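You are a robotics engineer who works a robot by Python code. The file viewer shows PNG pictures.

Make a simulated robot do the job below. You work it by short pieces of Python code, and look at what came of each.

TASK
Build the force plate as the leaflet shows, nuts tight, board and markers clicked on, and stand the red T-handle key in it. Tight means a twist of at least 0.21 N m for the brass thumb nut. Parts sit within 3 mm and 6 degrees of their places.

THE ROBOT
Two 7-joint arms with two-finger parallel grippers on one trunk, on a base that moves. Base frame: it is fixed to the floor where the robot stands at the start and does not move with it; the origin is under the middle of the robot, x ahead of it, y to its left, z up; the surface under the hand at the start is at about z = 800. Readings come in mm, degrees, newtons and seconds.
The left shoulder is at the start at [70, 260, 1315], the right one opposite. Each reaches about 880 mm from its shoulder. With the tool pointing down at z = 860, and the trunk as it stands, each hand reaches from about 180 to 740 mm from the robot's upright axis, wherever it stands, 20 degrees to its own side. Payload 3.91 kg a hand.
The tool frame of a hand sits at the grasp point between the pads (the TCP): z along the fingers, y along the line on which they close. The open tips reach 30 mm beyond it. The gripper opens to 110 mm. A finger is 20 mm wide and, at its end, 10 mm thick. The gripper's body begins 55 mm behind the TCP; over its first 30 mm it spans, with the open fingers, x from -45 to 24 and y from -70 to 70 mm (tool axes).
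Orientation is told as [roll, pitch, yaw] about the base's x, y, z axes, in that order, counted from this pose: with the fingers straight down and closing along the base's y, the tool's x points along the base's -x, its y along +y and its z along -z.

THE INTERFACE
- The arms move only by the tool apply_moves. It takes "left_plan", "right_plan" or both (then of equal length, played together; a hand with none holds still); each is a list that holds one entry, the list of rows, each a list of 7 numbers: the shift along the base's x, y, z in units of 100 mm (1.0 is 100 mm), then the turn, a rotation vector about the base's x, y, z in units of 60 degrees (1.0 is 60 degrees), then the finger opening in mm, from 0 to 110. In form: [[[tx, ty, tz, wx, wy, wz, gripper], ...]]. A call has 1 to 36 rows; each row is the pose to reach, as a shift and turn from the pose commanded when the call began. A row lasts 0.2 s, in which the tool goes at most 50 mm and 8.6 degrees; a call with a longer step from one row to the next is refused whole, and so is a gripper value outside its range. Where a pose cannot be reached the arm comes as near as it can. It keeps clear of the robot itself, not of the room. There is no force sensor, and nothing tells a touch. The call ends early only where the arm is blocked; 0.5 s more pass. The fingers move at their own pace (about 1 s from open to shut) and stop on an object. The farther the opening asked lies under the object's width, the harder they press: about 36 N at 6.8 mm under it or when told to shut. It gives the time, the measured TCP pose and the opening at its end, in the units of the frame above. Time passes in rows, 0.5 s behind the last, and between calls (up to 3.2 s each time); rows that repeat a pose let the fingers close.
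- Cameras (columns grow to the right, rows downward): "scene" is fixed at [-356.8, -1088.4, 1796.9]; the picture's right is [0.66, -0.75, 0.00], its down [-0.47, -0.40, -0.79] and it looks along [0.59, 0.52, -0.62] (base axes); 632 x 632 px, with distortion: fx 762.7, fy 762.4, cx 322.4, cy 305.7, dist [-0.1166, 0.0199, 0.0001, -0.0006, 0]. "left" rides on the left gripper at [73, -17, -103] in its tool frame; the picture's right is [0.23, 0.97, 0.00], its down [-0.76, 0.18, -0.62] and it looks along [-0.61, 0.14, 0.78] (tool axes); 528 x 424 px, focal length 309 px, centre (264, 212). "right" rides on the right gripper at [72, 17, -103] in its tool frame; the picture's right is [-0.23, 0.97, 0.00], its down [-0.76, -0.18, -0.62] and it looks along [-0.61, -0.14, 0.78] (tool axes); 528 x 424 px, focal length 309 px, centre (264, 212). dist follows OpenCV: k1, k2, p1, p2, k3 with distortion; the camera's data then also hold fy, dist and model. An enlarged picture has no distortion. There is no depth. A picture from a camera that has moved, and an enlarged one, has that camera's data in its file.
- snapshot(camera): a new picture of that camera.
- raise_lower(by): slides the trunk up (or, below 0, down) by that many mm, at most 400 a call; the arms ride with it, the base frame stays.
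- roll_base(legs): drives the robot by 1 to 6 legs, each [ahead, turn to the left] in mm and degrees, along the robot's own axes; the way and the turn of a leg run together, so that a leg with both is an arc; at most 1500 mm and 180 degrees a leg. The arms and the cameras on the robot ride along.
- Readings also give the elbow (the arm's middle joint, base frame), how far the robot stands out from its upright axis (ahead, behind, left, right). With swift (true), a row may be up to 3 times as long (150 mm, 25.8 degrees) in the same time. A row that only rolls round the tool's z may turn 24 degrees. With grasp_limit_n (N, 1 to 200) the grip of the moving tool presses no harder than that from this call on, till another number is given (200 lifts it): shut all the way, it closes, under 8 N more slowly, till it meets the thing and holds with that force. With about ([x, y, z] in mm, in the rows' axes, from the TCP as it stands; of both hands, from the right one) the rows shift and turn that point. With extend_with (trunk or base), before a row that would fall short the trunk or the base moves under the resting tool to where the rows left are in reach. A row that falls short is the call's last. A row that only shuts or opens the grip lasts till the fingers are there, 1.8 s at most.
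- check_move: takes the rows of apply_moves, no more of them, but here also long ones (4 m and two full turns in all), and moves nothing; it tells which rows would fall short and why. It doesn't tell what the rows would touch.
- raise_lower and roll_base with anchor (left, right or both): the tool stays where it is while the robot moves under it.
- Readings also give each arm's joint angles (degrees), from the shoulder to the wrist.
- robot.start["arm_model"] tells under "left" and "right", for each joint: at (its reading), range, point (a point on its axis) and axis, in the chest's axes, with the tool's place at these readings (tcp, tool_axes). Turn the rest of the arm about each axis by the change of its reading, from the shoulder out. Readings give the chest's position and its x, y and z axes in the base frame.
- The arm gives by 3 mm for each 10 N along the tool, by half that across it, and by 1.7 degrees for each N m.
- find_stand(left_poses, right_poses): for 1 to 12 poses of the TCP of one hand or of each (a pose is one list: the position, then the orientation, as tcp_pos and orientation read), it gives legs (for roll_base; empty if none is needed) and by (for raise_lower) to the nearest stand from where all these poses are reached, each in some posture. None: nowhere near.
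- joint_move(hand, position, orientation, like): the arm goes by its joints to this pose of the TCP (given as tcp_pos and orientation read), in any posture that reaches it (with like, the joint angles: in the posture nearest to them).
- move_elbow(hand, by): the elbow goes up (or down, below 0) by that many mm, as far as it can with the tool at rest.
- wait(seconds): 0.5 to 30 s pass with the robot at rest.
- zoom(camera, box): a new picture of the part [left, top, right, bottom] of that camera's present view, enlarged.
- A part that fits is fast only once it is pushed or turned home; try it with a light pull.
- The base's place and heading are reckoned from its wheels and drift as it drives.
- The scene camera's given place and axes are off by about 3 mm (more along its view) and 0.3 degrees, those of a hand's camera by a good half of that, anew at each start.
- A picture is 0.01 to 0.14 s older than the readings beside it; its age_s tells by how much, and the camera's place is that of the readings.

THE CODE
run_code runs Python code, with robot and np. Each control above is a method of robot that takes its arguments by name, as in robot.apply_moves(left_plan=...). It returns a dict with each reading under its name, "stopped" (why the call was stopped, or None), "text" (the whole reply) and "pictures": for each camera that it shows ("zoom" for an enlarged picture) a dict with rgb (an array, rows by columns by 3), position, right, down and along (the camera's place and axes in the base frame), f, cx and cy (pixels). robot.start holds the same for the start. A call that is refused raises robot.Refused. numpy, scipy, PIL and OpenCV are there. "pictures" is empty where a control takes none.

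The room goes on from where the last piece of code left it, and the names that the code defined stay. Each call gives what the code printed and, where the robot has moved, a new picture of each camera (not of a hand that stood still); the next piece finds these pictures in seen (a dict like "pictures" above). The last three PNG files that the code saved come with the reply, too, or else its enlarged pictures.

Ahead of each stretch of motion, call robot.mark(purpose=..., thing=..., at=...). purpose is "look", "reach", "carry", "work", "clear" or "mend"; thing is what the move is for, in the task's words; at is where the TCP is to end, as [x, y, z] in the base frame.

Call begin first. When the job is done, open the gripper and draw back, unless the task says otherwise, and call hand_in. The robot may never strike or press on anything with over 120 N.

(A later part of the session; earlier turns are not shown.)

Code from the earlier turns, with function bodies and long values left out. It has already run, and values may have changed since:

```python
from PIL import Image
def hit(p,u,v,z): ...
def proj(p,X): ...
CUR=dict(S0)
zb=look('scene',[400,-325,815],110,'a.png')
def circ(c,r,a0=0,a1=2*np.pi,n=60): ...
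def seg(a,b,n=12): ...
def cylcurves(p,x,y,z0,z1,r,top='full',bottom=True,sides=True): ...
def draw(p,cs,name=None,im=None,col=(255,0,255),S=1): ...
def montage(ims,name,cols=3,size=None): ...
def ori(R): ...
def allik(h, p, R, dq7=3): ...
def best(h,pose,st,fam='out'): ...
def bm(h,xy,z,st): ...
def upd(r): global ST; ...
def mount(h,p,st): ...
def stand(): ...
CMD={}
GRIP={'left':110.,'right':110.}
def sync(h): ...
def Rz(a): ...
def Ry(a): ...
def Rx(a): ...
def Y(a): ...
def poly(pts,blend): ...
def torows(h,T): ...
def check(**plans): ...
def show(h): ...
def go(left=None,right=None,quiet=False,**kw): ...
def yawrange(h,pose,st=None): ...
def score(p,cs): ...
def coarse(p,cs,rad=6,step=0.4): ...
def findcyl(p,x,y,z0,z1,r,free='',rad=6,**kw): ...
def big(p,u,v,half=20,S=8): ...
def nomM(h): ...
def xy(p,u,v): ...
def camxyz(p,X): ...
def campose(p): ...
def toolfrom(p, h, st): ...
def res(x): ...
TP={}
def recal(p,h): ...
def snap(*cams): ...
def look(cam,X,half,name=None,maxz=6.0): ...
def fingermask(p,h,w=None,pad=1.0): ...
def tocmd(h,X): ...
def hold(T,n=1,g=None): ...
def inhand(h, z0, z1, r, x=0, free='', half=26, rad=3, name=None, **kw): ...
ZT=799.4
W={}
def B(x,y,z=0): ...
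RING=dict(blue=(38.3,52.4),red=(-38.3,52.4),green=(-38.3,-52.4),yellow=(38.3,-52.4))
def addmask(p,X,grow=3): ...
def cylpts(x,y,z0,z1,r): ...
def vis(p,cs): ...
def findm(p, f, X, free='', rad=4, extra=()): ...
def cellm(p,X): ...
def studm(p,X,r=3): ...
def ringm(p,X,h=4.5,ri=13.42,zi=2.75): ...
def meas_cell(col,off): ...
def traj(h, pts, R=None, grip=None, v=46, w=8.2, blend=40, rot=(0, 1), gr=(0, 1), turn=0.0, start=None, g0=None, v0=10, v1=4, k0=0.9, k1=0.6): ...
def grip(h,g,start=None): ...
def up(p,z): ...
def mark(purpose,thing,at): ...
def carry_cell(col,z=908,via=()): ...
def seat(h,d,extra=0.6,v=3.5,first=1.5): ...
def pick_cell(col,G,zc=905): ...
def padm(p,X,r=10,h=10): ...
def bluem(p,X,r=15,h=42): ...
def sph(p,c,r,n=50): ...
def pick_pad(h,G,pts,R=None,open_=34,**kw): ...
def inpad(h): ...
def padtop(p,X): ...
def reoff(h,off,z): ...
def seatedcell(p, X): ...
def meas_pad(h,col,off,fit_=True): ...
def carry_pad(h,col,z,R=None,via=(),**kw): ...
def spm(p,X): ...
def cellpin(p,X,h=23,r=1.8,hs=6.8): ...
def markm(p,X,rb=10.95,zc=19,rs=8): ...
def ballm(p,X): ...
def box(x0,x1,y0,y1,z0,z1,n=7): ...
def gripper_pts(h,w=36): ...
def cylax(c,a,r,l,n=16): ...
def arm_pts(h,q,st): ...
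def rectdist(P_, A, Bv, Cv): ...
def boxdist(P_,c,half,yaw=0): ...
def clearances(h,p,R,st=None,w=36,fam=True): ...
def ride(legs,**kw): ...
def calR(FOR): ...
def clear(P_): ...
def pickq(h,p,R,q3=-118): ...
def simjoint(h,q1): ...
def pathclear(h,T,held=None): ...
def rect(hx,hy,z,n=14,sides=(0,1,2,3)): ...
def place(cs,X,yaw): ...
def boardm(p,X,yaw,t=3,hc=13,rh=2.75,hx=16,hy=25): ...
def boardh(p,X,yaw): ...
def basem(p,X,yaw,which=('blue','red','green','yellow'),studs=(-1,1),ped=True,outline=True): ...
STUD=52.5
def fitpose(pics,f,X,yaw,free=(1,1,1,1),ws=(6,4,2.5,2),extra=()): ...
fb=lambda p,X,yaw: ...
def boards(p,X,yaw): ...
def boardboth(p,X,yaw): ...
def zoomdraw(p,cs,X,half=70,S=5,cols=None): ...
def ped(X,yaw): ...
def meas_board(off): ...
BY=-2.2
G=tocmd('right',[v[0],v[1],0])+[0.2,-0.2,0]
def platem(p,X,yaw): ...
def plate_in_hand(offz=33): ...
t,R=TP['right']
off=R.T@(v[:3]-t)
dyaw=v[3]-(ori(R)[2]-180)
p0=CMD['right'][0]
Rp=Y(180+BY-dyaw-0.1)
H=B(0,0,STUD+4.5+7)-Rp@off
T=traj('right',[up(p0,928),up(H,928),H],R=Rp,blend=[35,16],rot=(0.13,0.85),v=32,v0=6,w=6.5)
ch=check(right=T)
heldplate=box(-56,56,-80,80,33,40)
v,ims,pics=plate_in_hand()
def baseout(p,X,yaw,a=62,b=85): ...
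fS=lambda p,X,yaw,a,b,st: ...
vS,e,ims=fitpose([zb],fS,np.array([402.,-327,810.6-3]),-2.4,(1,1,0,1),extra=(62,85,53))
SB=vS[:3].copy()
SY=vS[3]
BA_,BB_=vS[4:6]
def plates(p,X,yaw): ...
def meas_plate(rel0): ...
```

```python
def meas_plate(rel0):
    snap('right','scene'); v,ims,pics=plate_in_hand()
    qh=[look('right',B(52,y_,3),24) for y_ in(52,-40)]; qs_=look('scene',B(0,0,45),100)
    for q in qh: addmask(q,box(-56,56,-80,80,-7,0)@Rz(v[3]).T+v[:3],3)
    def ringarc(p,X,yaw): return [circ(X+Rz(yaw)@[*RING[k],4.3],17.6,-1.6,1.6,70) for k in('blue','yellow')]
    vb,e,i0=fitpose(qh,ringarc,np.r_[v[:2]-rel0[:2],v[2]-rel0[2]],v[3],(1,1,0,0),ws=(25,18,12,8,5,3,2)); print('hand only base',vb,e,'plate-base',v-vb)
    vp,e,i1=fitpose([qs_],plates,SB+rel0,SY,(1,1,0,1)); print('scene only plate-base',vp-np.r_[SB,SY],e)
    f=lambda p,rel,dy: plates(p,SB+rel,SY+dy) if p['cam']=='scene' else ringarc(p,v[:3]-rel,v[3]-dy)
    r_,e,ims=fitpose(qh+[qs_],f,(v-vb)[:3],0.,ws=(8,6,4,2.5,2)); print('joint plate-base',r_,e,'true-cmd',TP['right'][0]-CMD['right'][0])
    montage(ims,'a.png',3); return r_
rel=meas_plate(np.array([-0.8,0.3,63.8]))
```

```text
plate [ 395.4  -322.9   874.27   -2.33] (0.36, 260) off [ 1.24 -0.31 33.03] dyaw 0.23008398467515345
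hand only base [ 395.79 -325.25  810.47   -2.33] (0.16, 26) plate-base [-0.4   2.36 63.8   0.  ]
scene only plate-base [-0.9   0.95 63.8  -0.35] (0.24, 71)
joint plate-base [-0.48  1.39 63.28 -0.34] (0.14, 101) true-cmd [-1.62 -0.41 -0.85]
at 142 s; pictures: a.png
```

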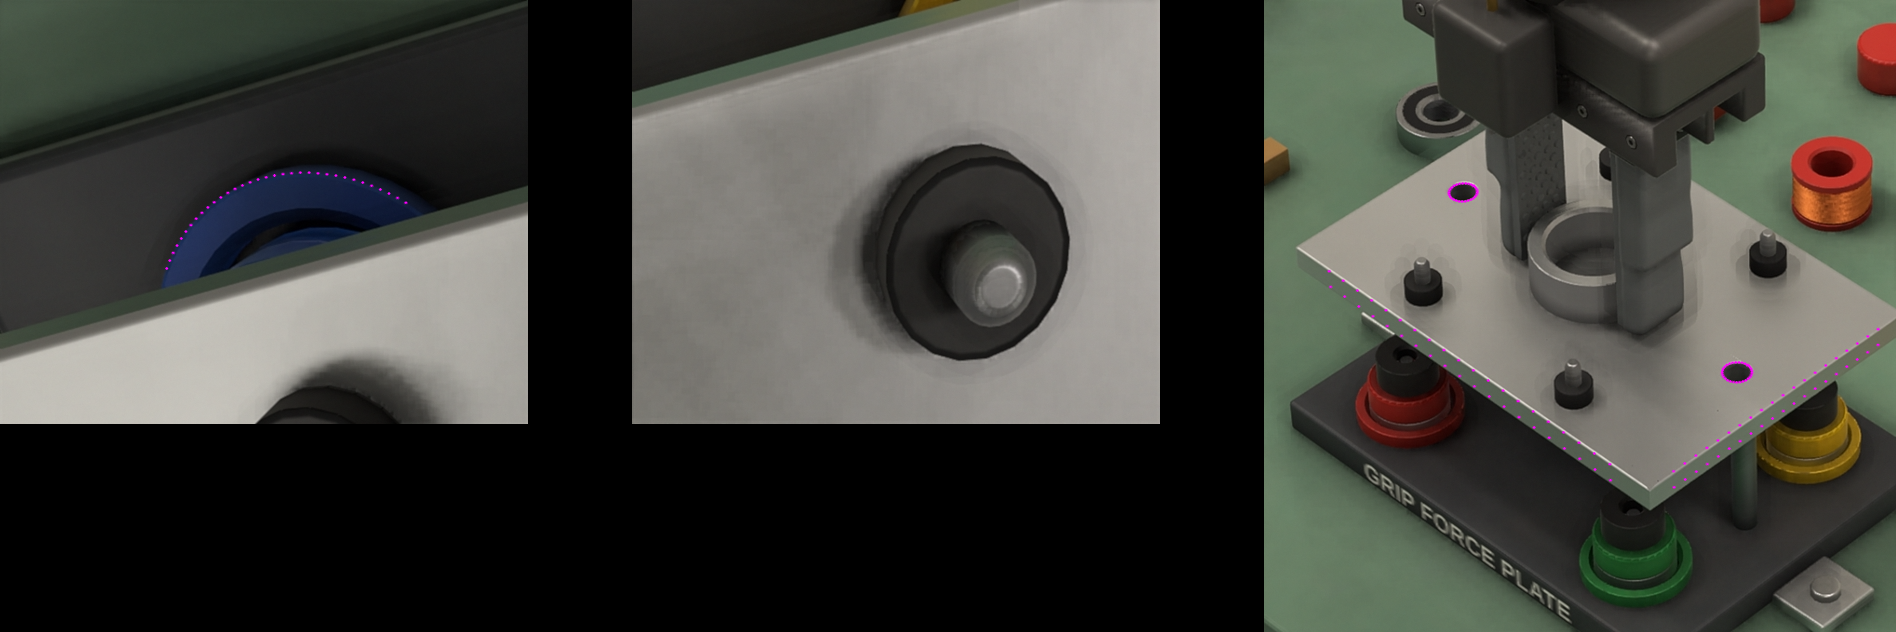

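```python
STUDRAY=[]
for s_ in(-1,1):
    X=SB+Rz(SY)@[0,62.5*s_,53.55]; vv,e,i=findm(zb,studm,X,'',rad=0); STUDRAY.append(vv-X); print('stud',vv-X,e)
def ringsil(p,X,yaw,ks=('blue','yellow')):
    cs=[]
    for k in ks:
        c=X+Rz(yaw)@[*RING[k],0]; ph=np.arctan2(p['position'][1]-c[1],p['position'][0]-c[0])
        cs+=[circ(c,17.6,ph-1.5,ph+1.5,50),circ(c+[0,0,4.3],17.6,ph+1.6,ph+2*np.pi-1.6,60)]
    return cs
def meas_plate(rel0):
    snap('right','scene'); v,ims,pics=plate_in_hand()
    qh=[look('right',B(52,y_,3),24) for y_ in(52,-40)]; qs_=look('scene',B(0,0,45),60)
    for q in qh: addmask(q,box(-56,56,-80,80,-7,0)@Rz(v[3]).T+v[:3],3)
    vb,e,i0=fitpose(qh,ringsil,np.r_[v[:2]-rel0[:2],v[2]-rel0[2]],v[3],(1,1,0,0),ws=(14,10,8,5,3,2)); print('hand only plate-base',v-vb,e)
    hol=lambda p,X,yaw: place([circ([0,s_*62.5,-0.3],4.7,n=40) for s_ in(-1,1)],X,yaw)
    vp,e,i1=fitpose([qs_],hol,SB+rel0,SY,(1,1,0,1),ws=(5,3,2)); d=vp-np.r_[SB,SY]; print('scene holes plate-base',d,e,'lateral',d[0]*0.7-d[1]*0.71)
    f=lambda p,rel,dy: hol(p,SB+rel,SY+dy) if p['cam']=='scene' else ringsil(p,v[:3]-rel,v[3]-dy)
    r_,e,ims=fitpose(qh+[qs_],f,(v-vb)[:3],0.,ws=(6,4,2.5,2)); print('joint plate-base',r_,e,'true-cmd',TP['right'][0]-CMD['right'][0])
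    montage([ims[0]]+[zoomdraw(qs_,[hol(qs_,SB+r_[:3],SY+r_[3])],SB+r_[:3]+[0,62.5*s_,0],35,6) for s_ in(1,-1)],'a.png',3); return r_
rel=meas_plate(np.array([-0.6,1.2,63.6]))
```

```text
stud [-0.   0.1  0. ] (0.06, 60)
stud [-0.02 -0.01  0.  ] (0.06, 54)
plate [ 395.42 -322.89  874.27   -2.35] (0.37, 259) off [ 1.26 -0.31 33.03] dyaw 0.2093117137539382
hand only plate-base [-0.13  1.04 63.6   0.  ] (0.13, 20)
scene holes plate-base [-0.82  1.03 63.6  -0.17] (0.26, 62) lateral -1.3030409968360992
joint plate-base [-0.47  1.49 63.05 -0.35] (0.41, 73) true-cmd [-1.62 -0.41 -0.85]
at 142 s; pictures: a.png
```

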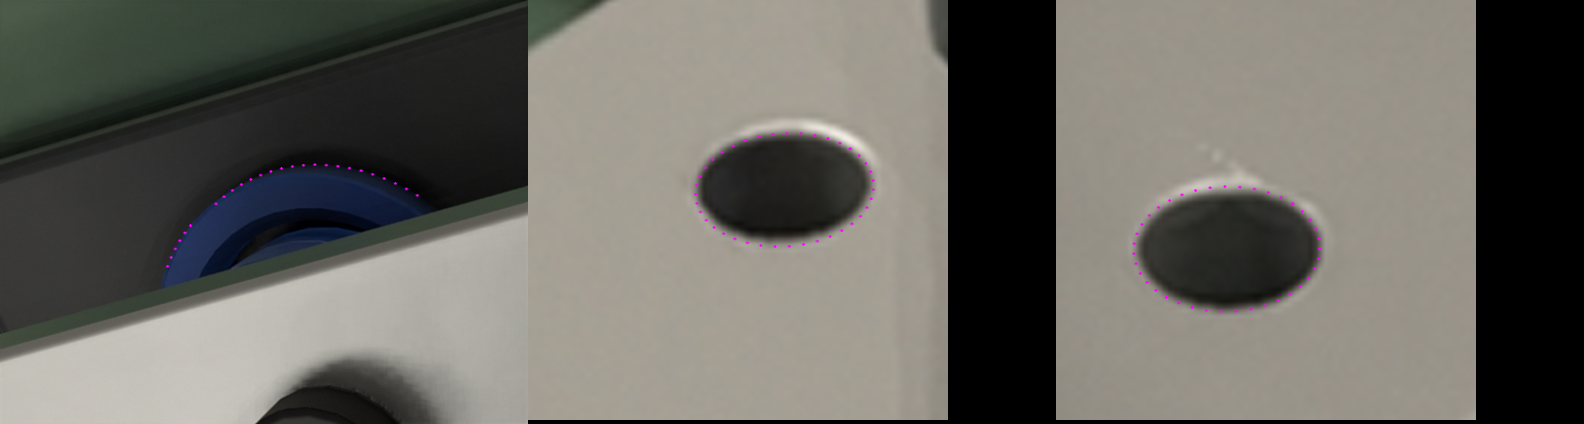

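```python
p0,Rc=CMD['right']
go(right=traj('right',[p0+[0.4,-1.2,-2.0]],R=Rz(0.25)@Rc,v=1.5)); rel=meas_plate(np.array([0,0,61.5]))
```

```text
right t 142.6 tcp [ 396.1 -323.4  905. ] [0.1, 0.2, 177.5] err [-0.05  0.51 -1.15] [-0.11 -0.2  -0.13] open 41.6 q [70.8, -5.4, -122.0, 105.1, -65.6, -26.1, 23.7] elbow [516.2, -501.6, 1266.6]
plate [ 396.95 -323.36  871.96   -2.19] (0.38, 261) off [ 1.25 -0.34 33.02] dyaw 0.24171594257637707
hand only plate-base [ 1.32 -0.   61.5   0.  ] (0.13, 20)
scene holes plate-base [ 0.86  0.16 61.5  -0.38] (0.29, 51) lateral 0.4919036226933332
joint plate-base [ 1.03  0.26 61.4  -0.32] (0.31, 70) true-cmd [-0.51  0.29 -1.17]
at 143 s; pictures: scene, a.png
```

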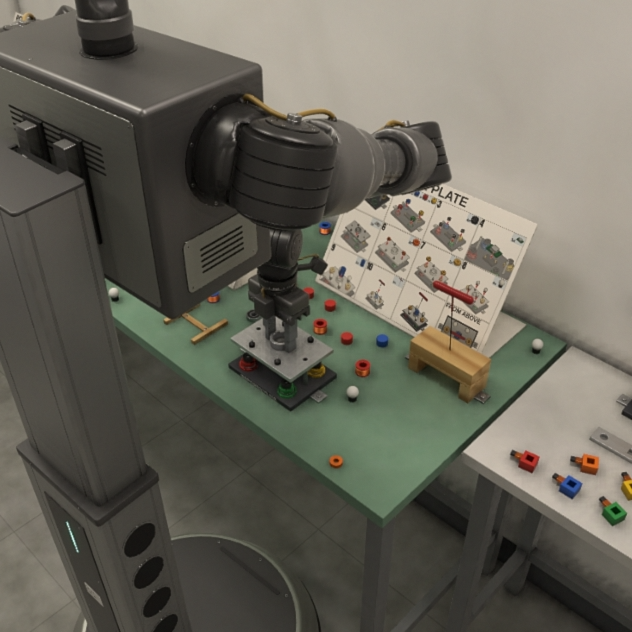

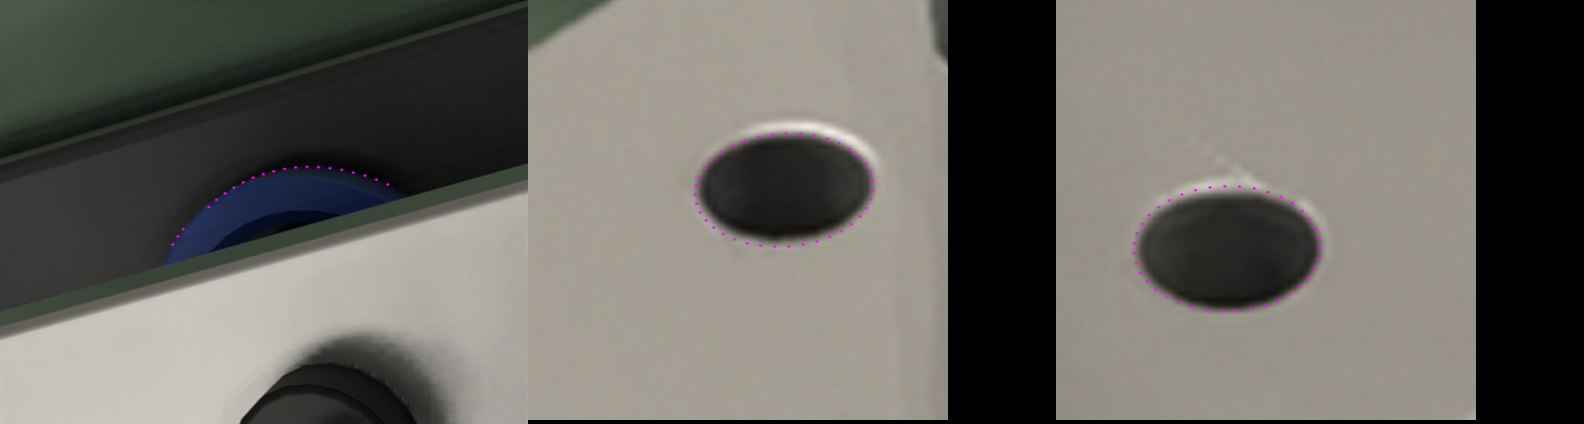

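```python
p0,Rc=CMD['right']
go(right=traj('right',[p0+[-0.9,-0.2,-0.4],p0+[-0.9,-0.2,-9]],R=Rz(0.25)@Rc,rot=(0,0.12),v=2.2,v0=0.8,v1=2.2,blend=0.4)); snap('right','scene')
v,ims,pics=plate_in_hand(); montage([ims[1],ims[3],look('scene',B(0,0,45),100)['rgb']],'a.png',3)
```

```text
right t 143.8 tcp [ 395.3 -323.5  897.2] [0.1, 0.1, 178.0] err [0.05 0.61 0.05] [-0.1  -0.1   0.12] open 41.6 q [70.0, -5.3, -122.6, 103.9, -64.8, -26.5, 22.1] elbow [514.2, -501.5, 1260.4]
plate [ 397.24 -323.54  864.41   -1.83] (0.33, 275) off [ 1.25 -0.32 33.03] dyaw 0.20886278838586403
at 144 s; pictures: scene, right, a.png
```

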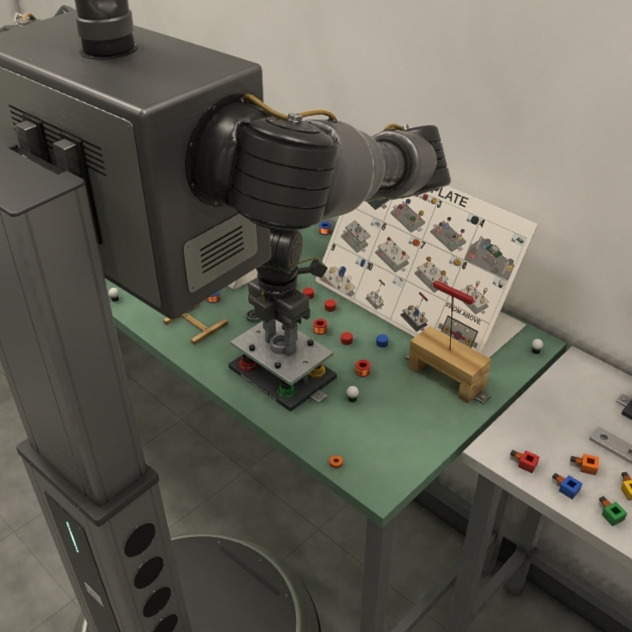

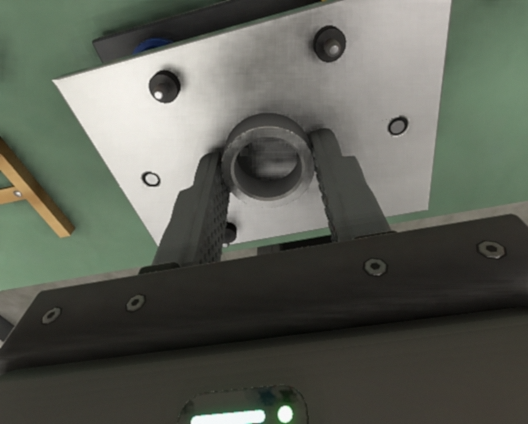

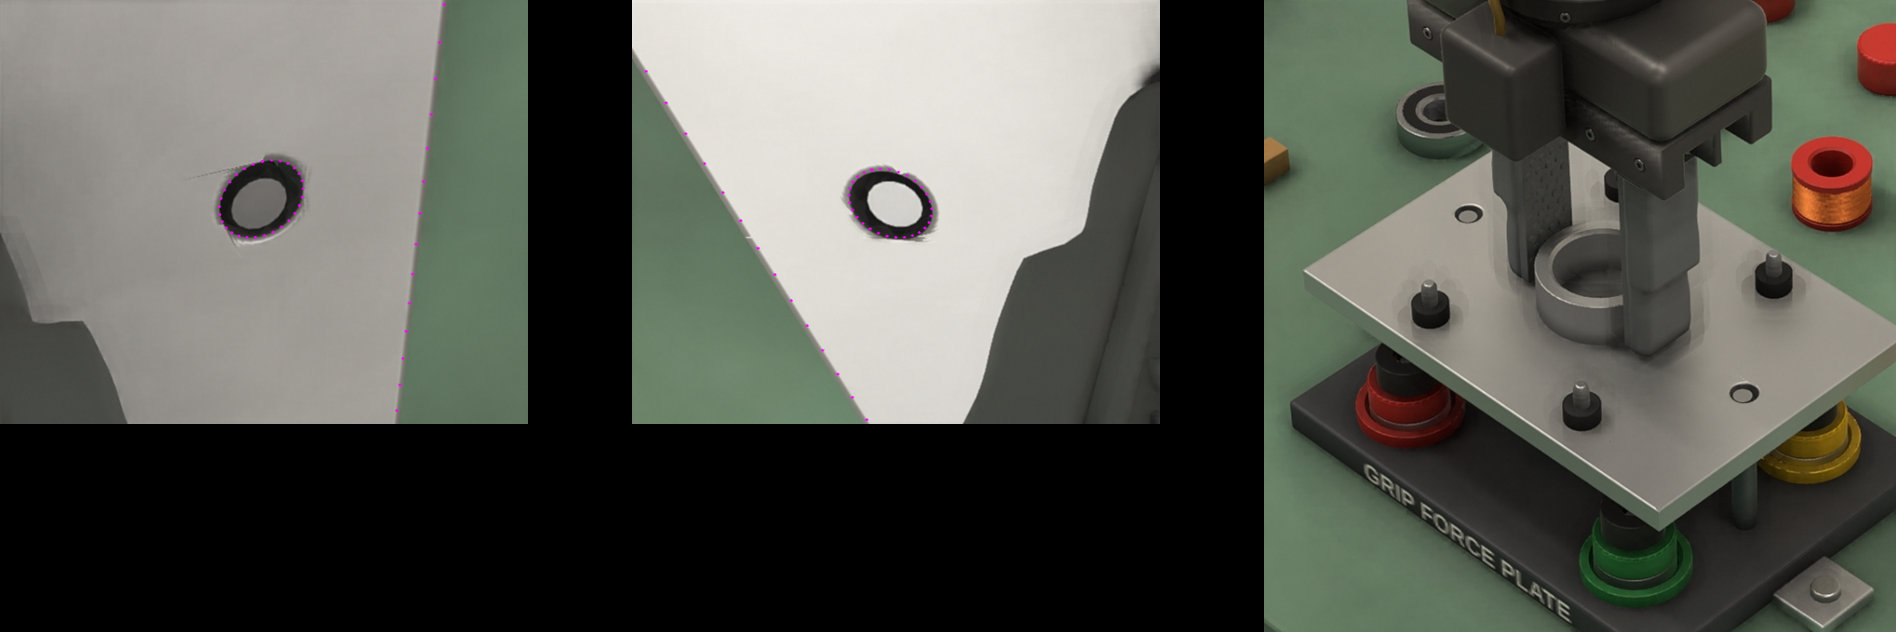

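```python
p0,Rc=CMD['right']
go(right=traj('right',[p0+[-0.1,0,-21.0]],v=5,v0=3,v1=2)); snap('right','scene')
v,ims,pics=plate_in_hand(); qs_=look('scene',B(0,0,30),100)
vp,e,i1=fitpose([qs_],plates,SB+[0,0,33],SY,(1,1,0,1)); print('scene plate-base',vp-np.r_[SB,SY],e)
montage([ims[1],ims[3],i1[0]],'a.png',3)
```

```text
right t 145.3 tcp [ 394.7 -324.3  877.2] [-0.2, 0.1, 178.0] err [-0.45 -0.19  1.05] [ 0.2  -0.11  0.12] open 41.6 q [67.6, -4.8, -123.9, 100.6, -62.2, -27.7, 18.3] elbow [507.8, -505.5, 1243.9]
plate [ 396.   -324.65  845.16   -1.8 ] (0.29, 254) off [ 1.29 -0.12 31.53] dyaw 0.28440095862329895
scene plate-base [ 0.99 -0.45 33.    0.21] (0.09, 62)
at 145 s; pictures: scene, right, a.png
```

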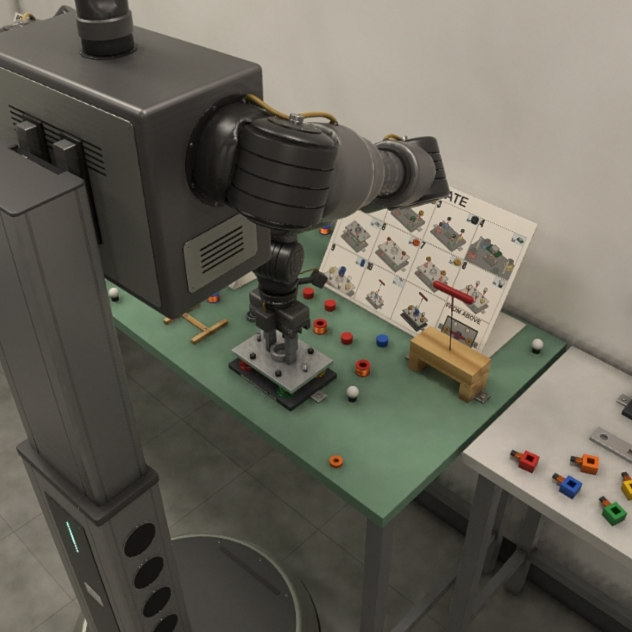

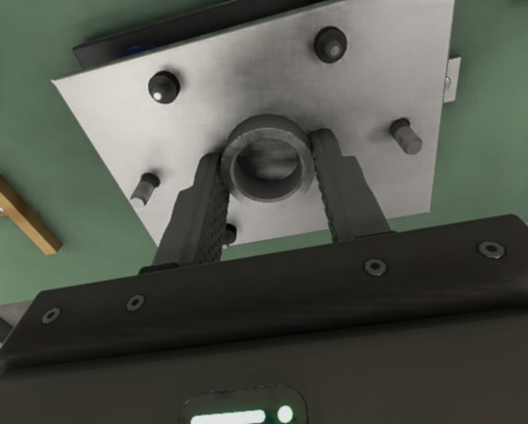

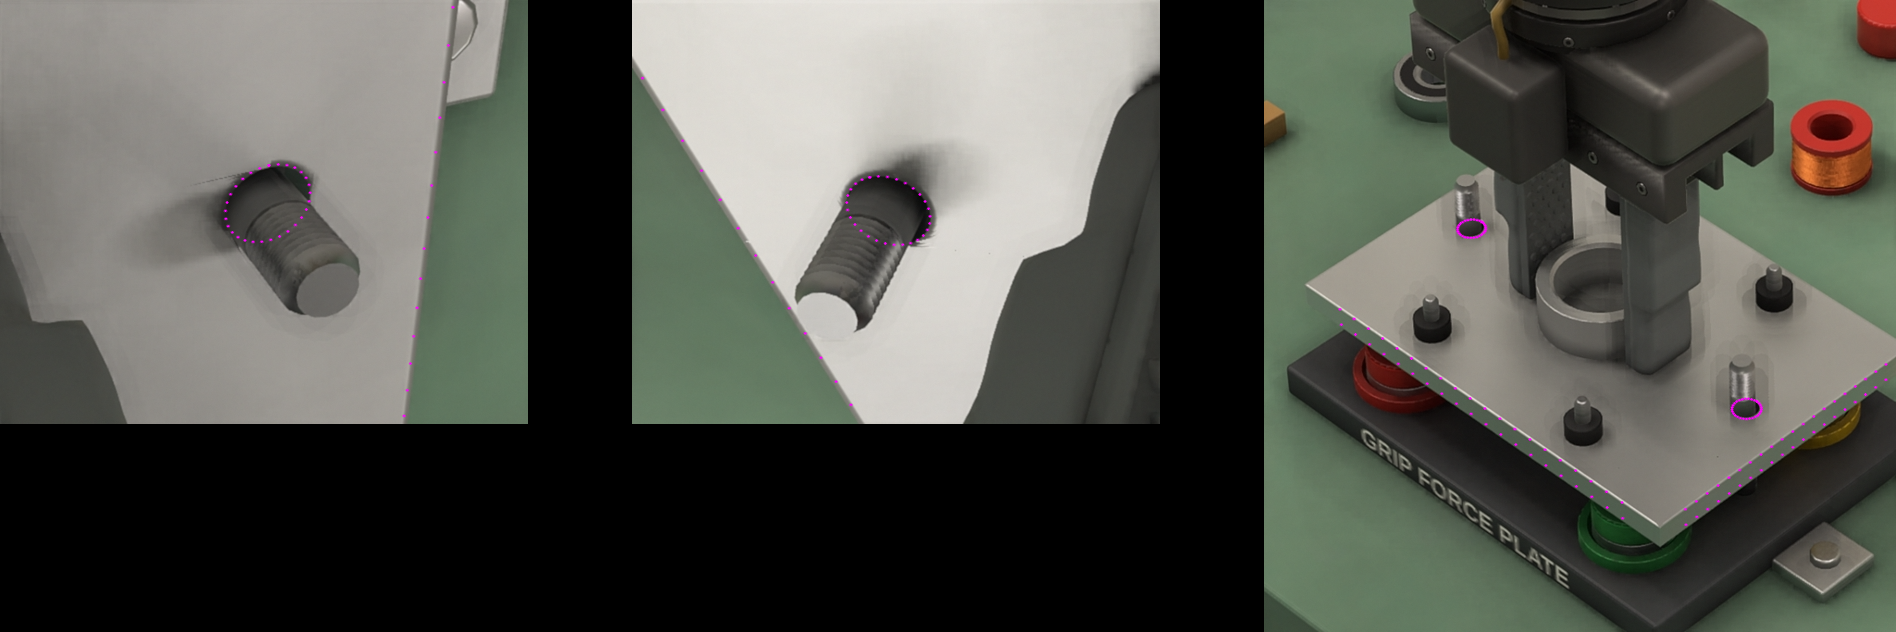

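```python
snap('left'); q=look('left',W['sp1']+[0,0,4],24); v1,e,i=findm(q,spm,W['sp1'],'',rad=5); print('sp1',v1,e,TP['left'][0]-CMD['left'][0])
def nutm(p,X,r=14.65,h=13,h0=3.2): return cylcurves(p,X[0],X[1],X[2]+h0,X[2]+h-0.3,r)
X=up(hit(CUR['left'],105,202,ZT+13),ZT); qn=look('left',X+[0,0,7],26); vn,e,i2=findm(qn,nutm,X,'e',extra=(14.65,13,3.2),rad=4); print('nut1',vn,e); W['nut1']=vn[:3]
GL=up(v1,831.4); TL=hold(traj('left',[up(GL,870),GL],v=22,blend=10),1,17)
p0=CMD['right'][0]; GR=up(W['sp2'],831.2)
TR=hold(traj('right',[up(p0,908),[350,-440,905],up(GR,868),GR],blend=[14,40,25],start=(p0,CMD['right'][1],54.),grip=36,gr=(0.3,0.7)),1,17)
TL=[(CMD['left'][0],CMD['left'][1],GRIP['left'])]*(len(TR)-len(TL))+TL
ch=check(right=TR); print(len(TR),ch)
if 'short' not in ch:
    mark('clear','top plate',p0); go(right=grip('right',54),quiet=True)
    mark('reach','orange spacers',GR); go(left=TL,right=TR); snap('left','right','scene'); OFF={}; ims=[i2]
    def sptop(p,X): return cylcurves(p,X[0],X[1],X[2]+.3,X[2]+7.7,11)+[circ(X+[0,0,8],5.3,n=40)]
    for h in('left','right'):
        t,R=TP[h]; q=fingermask(look(h,t-[0,0,28],24),h); c,e,i=findm(q,sptop,t-[0,0,32],'z',rad=4); OFF[h]=R.T@(c-t); print(h,c,e,OFF[h],t-CMD[h][0]); ims.append(i)
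    qs_=look('scene',B(0,0,30),100); vp,e,i1=fitpose([qs_],plates,SB+[0,0,33],SY,(1,1,0,1)); print('scene plate-base',vp-np.r_[SB,SY],e)
    montage(ims,'a.png',3); Image.fromarray(i1[0]).save('b.png')
```

```text
sp1 [471.45  52.78 799.4 ] (0.22, 80) [-2.27  0.11  0.3 ]
nut1 [373.53 164.53 799.4   14.45  13.14   3.03] (0.33, 63)
11 every row is in reach
left t 149.5 tcp [472.4  53.3 832. ] [0.4, -0.2, 177.7] err [0.95 0.52 0.6 ] [-0.39  0.22  0.1 ] open 20.0 q [66.0, 45.1, -123.6, 95.6, -39.9, -20.7, -47.3] elbow [414.1, 206.3, 1270.8]
right t 149.5 tcp [ 296.8 -545.6  831.1] [-0.1, 0.1, 177.9] err [ 0.92 -1.59 -0.1 ] [ 0.1  -0.1   0.02] open 20.6 q [50.7, 34.3, -124.7, 118.8, -47.8, -54.4, -13.5] elbow [416.8, -754.4, 1183.3]
left [471.76  53.66 799.55] (0.31, 82) [-0.01  0.02 33.12] [0.37 1.   1.27]
right [ 295.81 -545.85  799.58] (0.14, 70) [-1.13 -0.02 31.92] [ 1.04 -1.94  0.29]
scene plate-base [ 0.75  0.21 33.    0.16] (0.06, 65)
at 150 s; pictures: scene, right, left, a.png, b.png
```

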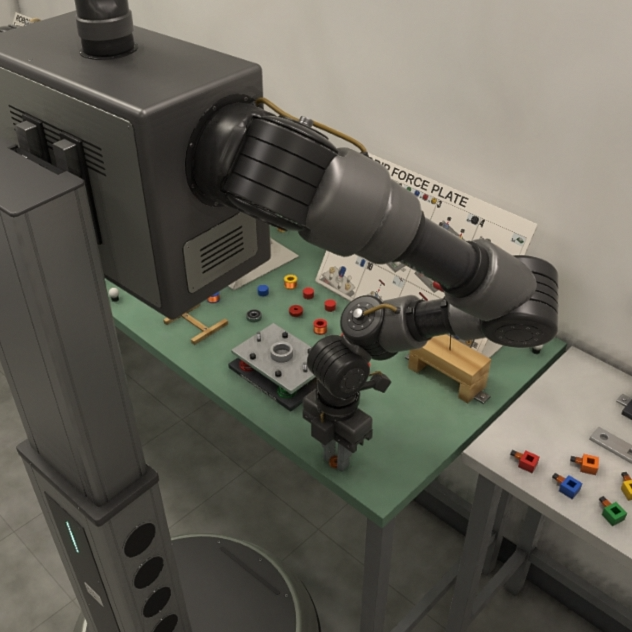

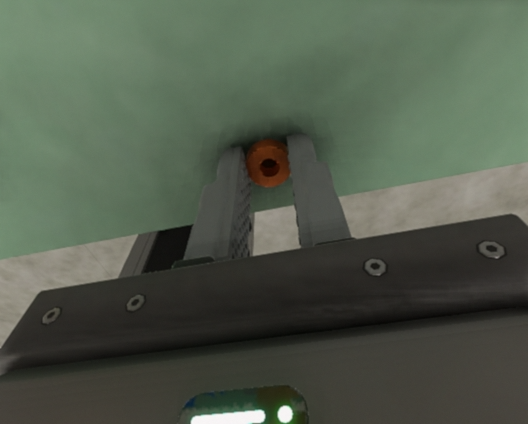

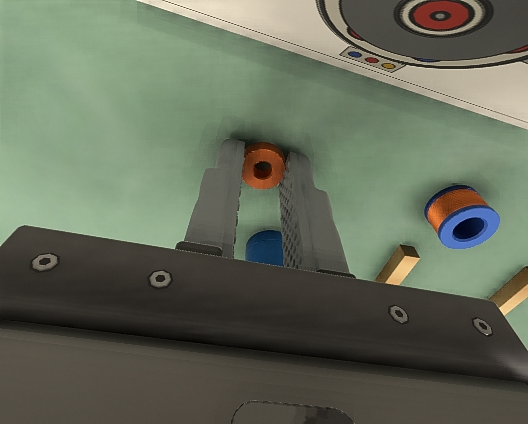

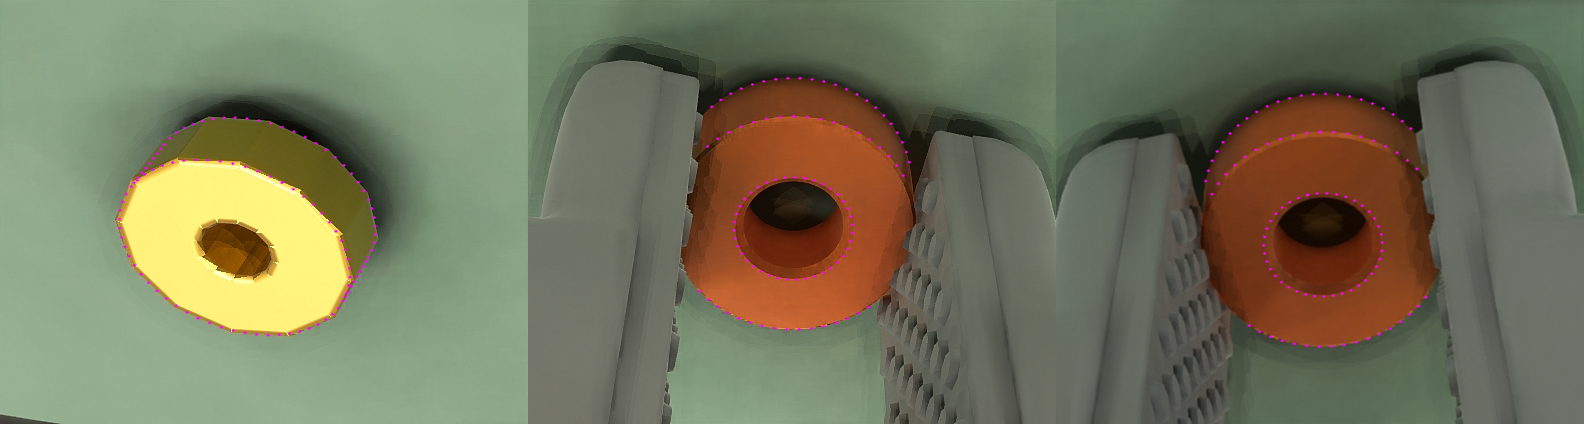

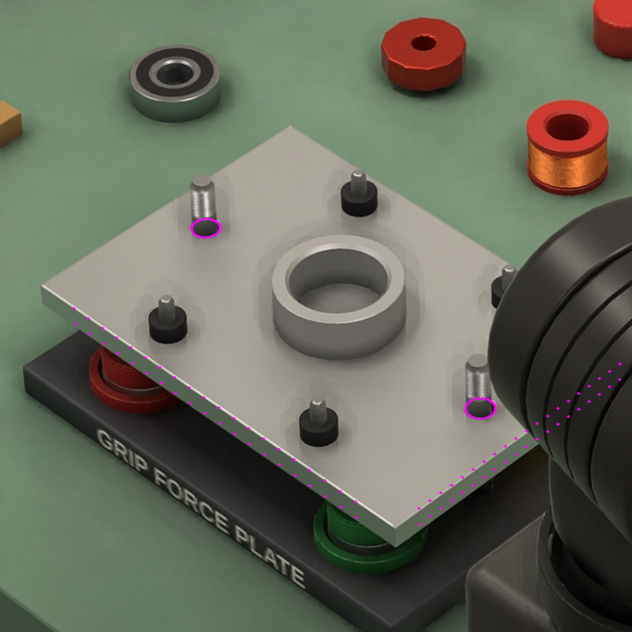

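```python
BC=np.array([396.7,-323.0]); BY=-2.15; ZB=810.7; STUD=53.5; PL=33.5
h='right'; p0=CMD[h][0]; H=B(0,-62.5,STUD+4)-CMD[h][1]@OFF[h]
T=traj(h,[up(p0,868),[350,-440,912],up(H,914),H],blend=[20,30,10]); ch=check(right=T); print(len(T),ch)
mark('carry','orange spacer',H-[0,0,24]); go(right=T); snap('right','scene')
t,R=TP[h]; look(h,t-[0,0,42],36,'a.png'); look(h,B(20,0,PL+5),80,'b.png');
```

```text
9 every row is in reach
right t 151.8 tcp [ 395.9 -385.7  899.6] [0.0, 0.1, 177.9] err [ 0.41 -0.18 -0.52] [-0.   -0.1   0.02] open 20.5 q [67.6, 5.7, -119.3, 111.6, -68.4, -32.2, 18.6] elbow [514.0, -574.7, 1242.6]
at 152 s; pictures: scene, right, a.png, b.png
```

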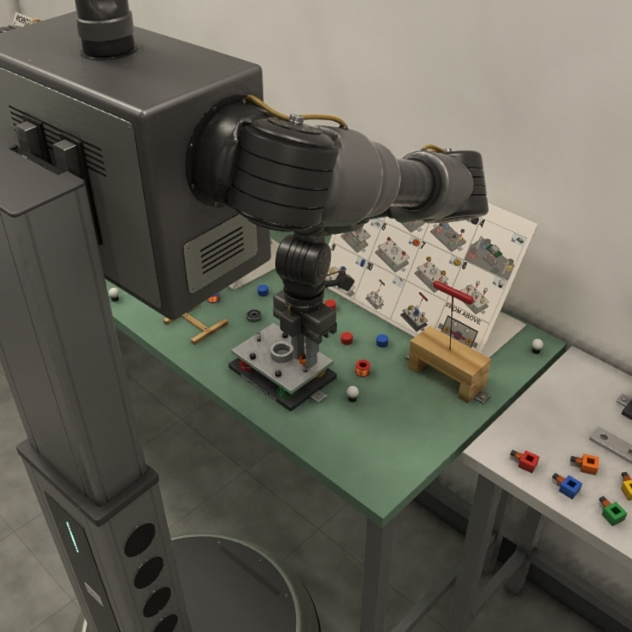

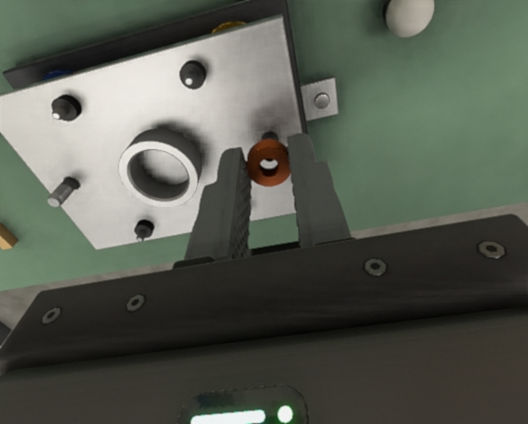

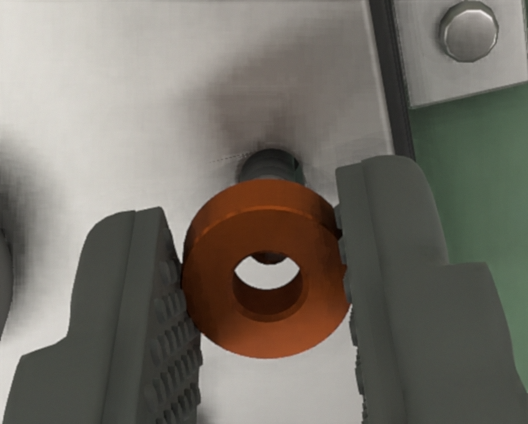

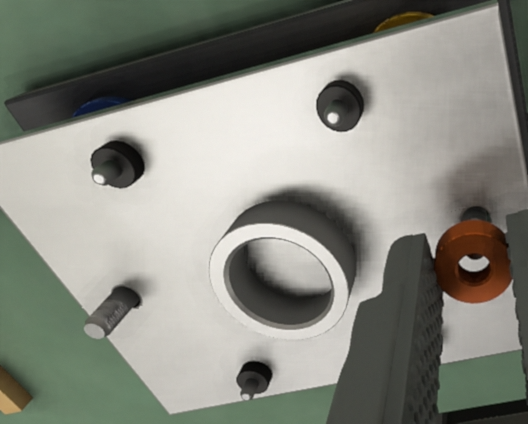

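```python
PEG=dict(px=42.2,py=34.2,rb=6.5,hb=6.0,ht=15.0)
def topm(p,X,yaw,px=None,py=None,rb=None,hb=None,ht=None,pegs=((1,1),(1,-1),(-1,1),(-1,-1)),studs=(),outline=True):
    px,py,rb,hb,ht=[PEG[k] if a is None else a for k,a in zip(PEG,(px,py,rb,hb,ht))]; Rr=Rz(yaw)
    cs=cylcurves(p,X[0],X[1],X[2],X[2]+15.7,21,sides=False)+[circ(X+[0,0,15.9],16.8,n=40)]
    for sx,sy in pegs:
        c=X+Rr@[sx*px,sy*py,0]; ph=np.arctan2(p['position'][1]-c[1],p['position'][0]-c[0])
        cs+=[circ(c,rb,ph-1.4,ph+1.4,16),circ(c+[0,0,hb-.2],rb,ph+1.6,ph+2.4,8),circ(c+[0,0,hb-.2],rb,ph-2.4,ph-1.6,8),circ(c+[0,0,ht],1.45,n=14)]
    for s_ in studs: cs+=[circ(X+Rr@[0,62.5*s_,STUD-PL],3.0,n=20)]
    return cs
def bodymask(p,h):
    t,R=TP[h]; return addmask(p,box(-10,24,-56,56,-80,-55)@R.T+t,3)
def toppics(h,pts,half=26):
    out=[]
    for x,y,z in pts:
        X=B(x,y,PL+z); u=proj(CUR[h],X)[0]
        if -10<u[0]<538 and -10<u[1]<290: out.append(bodymask(fingermask(look(h,X,half),h),h))
    return out
PTS=[(0,0,8),(42,34,6),(42,-34,6),(-42,34,6),(-42,-34,6)]
pics=toppics(h,PTS+[(0,62.5,12)])
vt,e,ims=fitpose(pics,lambda p,X,yaw,*a:topm(p,X,yaw,*a,studs=(1,)),B(0,0,PL),BY,ws=(14,10,6,4,2.5,2),extra=tuple(PEG.values())); print(vt,e)
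montage(ims,'a.png',3)
```

```text
[ 396.53 -323.44  844.22   -1.85   42.44   34.35    5.98    5.97   13.59] (0.17, 191)
at 152 s; pictures: a.png
```

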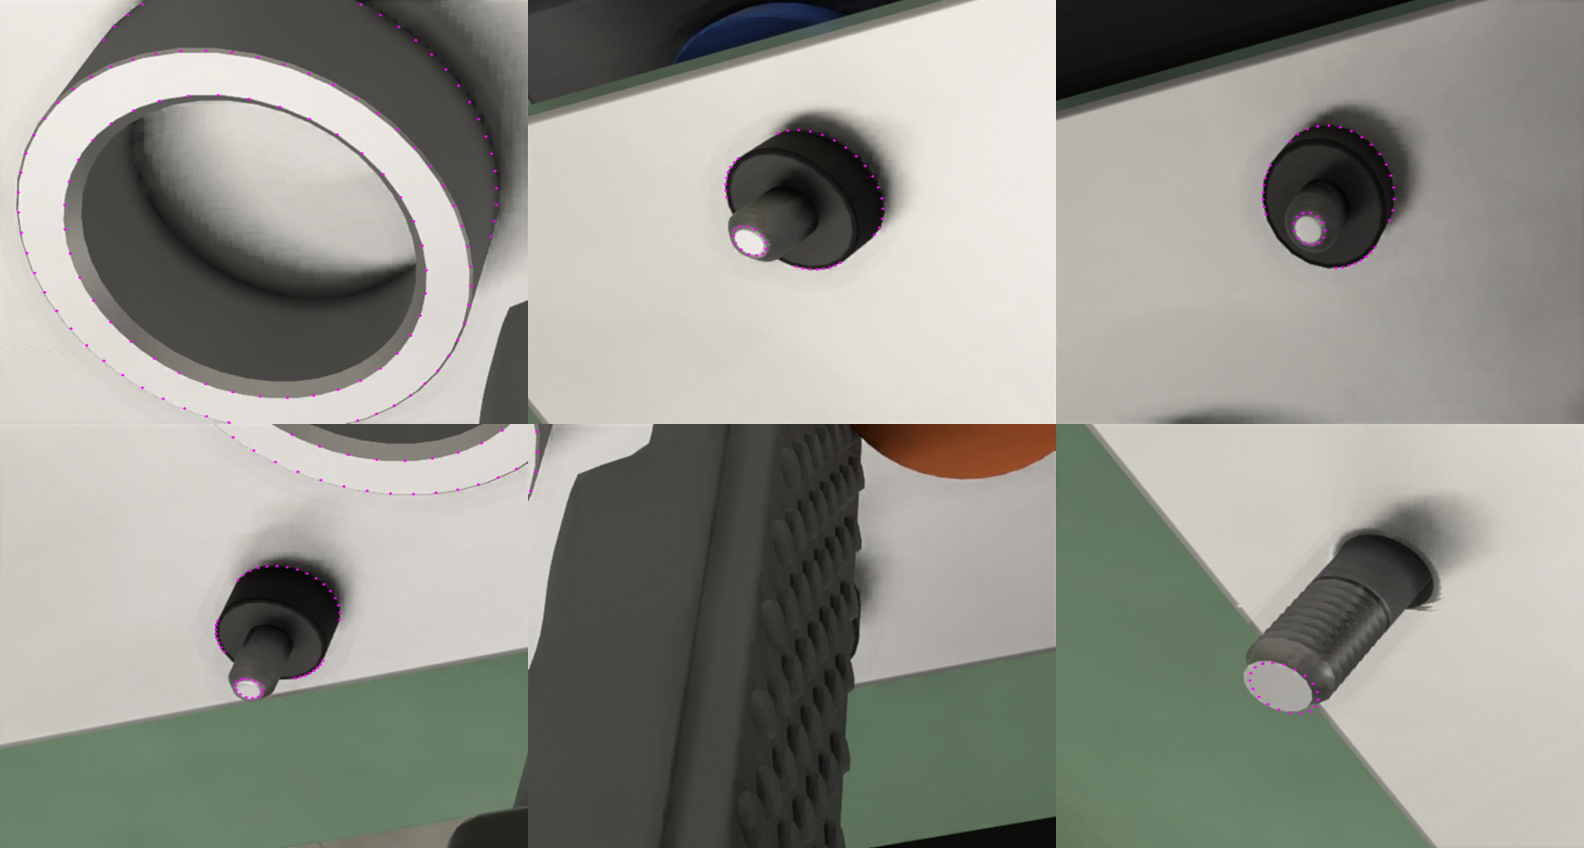

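```python
PEG=dict(px=42.4,py=34.35,rb=6.0,hb=6.0,ht=13.7); PSO=np.array([-0.3,0.4,0])
def loc_top(h,studs=(),extra_mask=None):
    pics=toppics(h,PTS)
    if extra_mask is not None:
        for q in pics:
            for m_ in extra_mask: addmask(q,m_,3)
    X0=B(0,0,PL); d=coarse(pics[0],topm(pics[0],X0,BY,pegs=()),4); X0[:2]+=d
    vt,e,ims=fitpose(pics,lambda p,X,yaw:topm(p,X,yaw),X0,BY+0.2,ws=(12,8,6,4,2.5,2)); print('plate',vt,e); return vt,ims
def meas_sp(h,side):
    snap(h); t,R=TP[h]; c=t+R@OFF[h]
    q=fingermask(look(h,c,24),h); c,e,i=findm(q,sptop,c,'',rad=1.0); print('spacer',c,e,R.T@(c-t))
    vt,ims=loc_top(h,extra_mask=[cylpts(c[0],c[1],c[2],c[2]+8,11)]); s_=vt[:3]+Rz(vt[3])@[0,62.5*side,0]+PSO
    print('stud-spacer',s_-c,'true-cmd',t-CMD[h][0]); i=draw(q,[circ(s_+[0,0,STUD-PL-1],4),circ(s_,4)],im=i,col=(255,255,0)); montage([i]+ims[:2],'a.png',3); return s_-c
d=meas_sp('right',-1)
```

```text
spacer [ 395.23 -385.27  868.12] (0.27, 55) [-1.2   0.08 31.92]
plate [ 396.53 -323.45  844.23   -1.85] (0.25, 169)
stud-spacer [ -1.01  -0.24 -23.89] true-cmd [ 0.92  0.28 -0.08]
at 152 s; pictures: a.png
```

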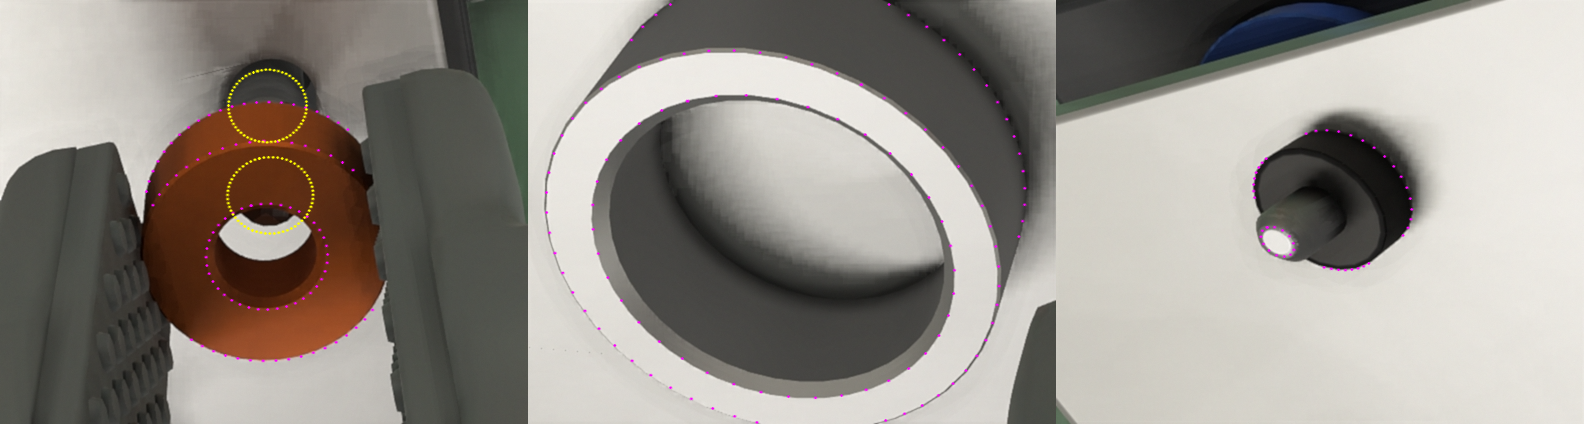

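```python
def slide(h,d,extra=0.3,first=2.0):
    p0=CMD[h][0]; return go(**{h:traj(h,[p0+[d[0],d[1],-first],p0+[d[0],d[1],d[2]-extra]],v=6,v0=1.5,k0=0.4,v1=2.5,blend=1)})
slide('right',[-0.6,-0.2,d[2]]); d=meas_sp('right',-1)
```

```text
right t 153.5 tcp [ 394.6 -384.3  877. ] [0.0, 0.0, 178.0] err [-0.29  1.42  1.07] [0.   0.   0.12] open 19.8 q [65.1, 6.1, -120.2, 107.8, -65.7, -33.3, 14.1] elbow [506.2, -576.9, 1227.3]
spacer [ 393.78 -384.57  845.14] (0.33, 38) [-1.2  -0.14 31.92]
plate [ 395.5  -323.11  843.35   -1.85] (0.28, 156)
stud-spacer [-0.59 -0.61 -1.78] true-cmd [0.08 0.97 1.13]
at 153 s; pictures: scene, right, a.png
```

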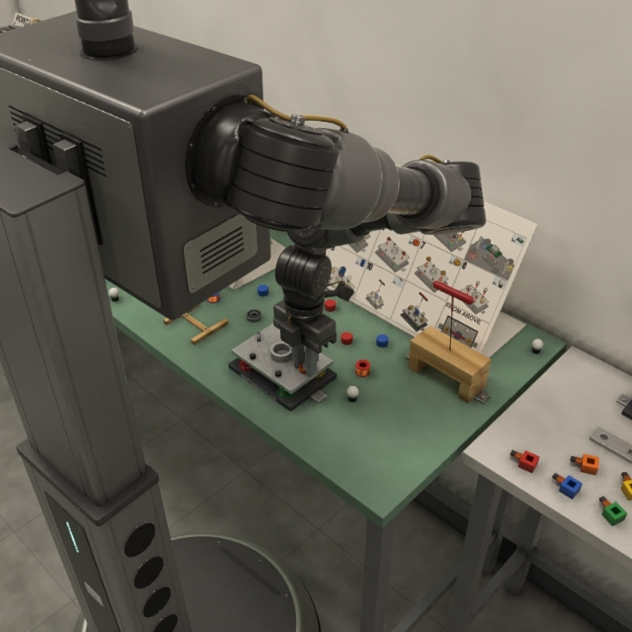

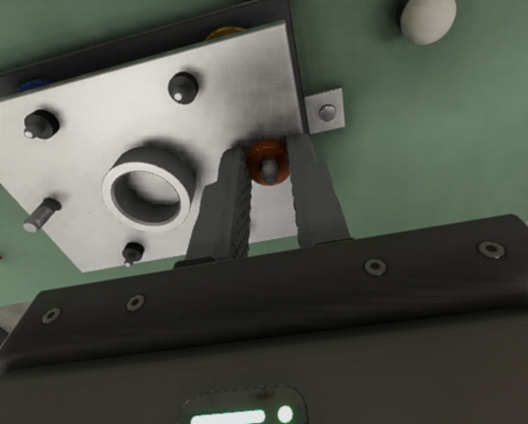

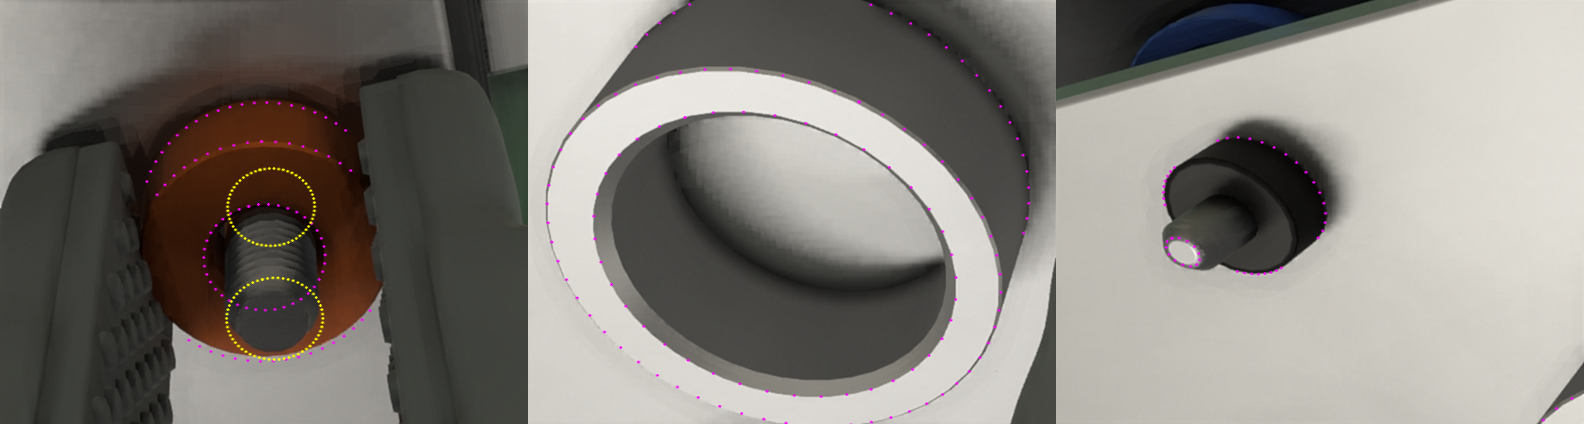

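```python
p0=CMD['right'][0]
T=traj('right',[p0+[-0.3,-0.5,-1.6]],v=3); T=hold(T,1,34); go(right=T,quiet=True)
p0=CMD['right'][0]; PARK=np.array([480,-720,960.])
TR=traj('right',[up(p0,912),[420,-560,930],PARK],R=Y(110),blend=[18,80],rot=(0.15,1),v1=10,grip=38)
h='left'; p0=CMD[h][0]; H=B(0,62.5,STUD+4)-CMD[h][1]@OFF[h]
TL=traj(h,[up(p0,905),up(H,915),H],blend=[35,10]); TL=[(p0,CMD[h][1],GRIP[h])]*2+TL
n=max(len(TL),len(TR)); TL=hold(TL,n-len(TL)); TR=hold(TR,n-len(TR))
ch=check(left=TL,right=TR); print(n,ch,pathclear('right',TR))
if 'short' not in ch:
    mark('carry','orange spacer',H-[0,0,24]); go(left=TL,right=TR); d=meas_sp('left',1); snap('scene'); look('scene',B(0,0,30),100,'b.png')
```

```text
14 every row is in reach {'motor': 300, 'force': 198, 'wall': 291, 'key': 68, 'stand': 94, 'table': 59}
left t 157.6 tcp [ 399.7 -259.3  903.4] [0.0, -0.2, 177.7] err [0.64 1.22 2.08] [0.01 0.2  0.1 ] open 20.0 q [67.2, 1.5, -117.2, 106.9, -69.8, -29.6, 12.4] elbow [505.4, -63.5, 1244.5]
right t 157.6 tcp [ 482.2 -720.6  957.2] [0.1, 0.1, 110.1] err [ 2.2 -0.6 -2.8] [-0.13  0.06  0.1 ] open 37.6 q [77.9, 61.7, -115.2, 111.7, -58.0, -18.0, 27.1] elbow [372.4, -885.3, 1348.3]
spacer [ 399.8  -259.45  869.67] (0.38, 77) [-0.05  0.02 33.12]
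plate [ 395.97 -324.29  844.83   -2.02] (0.42, 191)
stud-spacer [ -1.91  -1.97 -24.83] true-cmd [0.83 1.1  1.47]
at 158 s; pictures: scene, right, left, a.png, b.png
```

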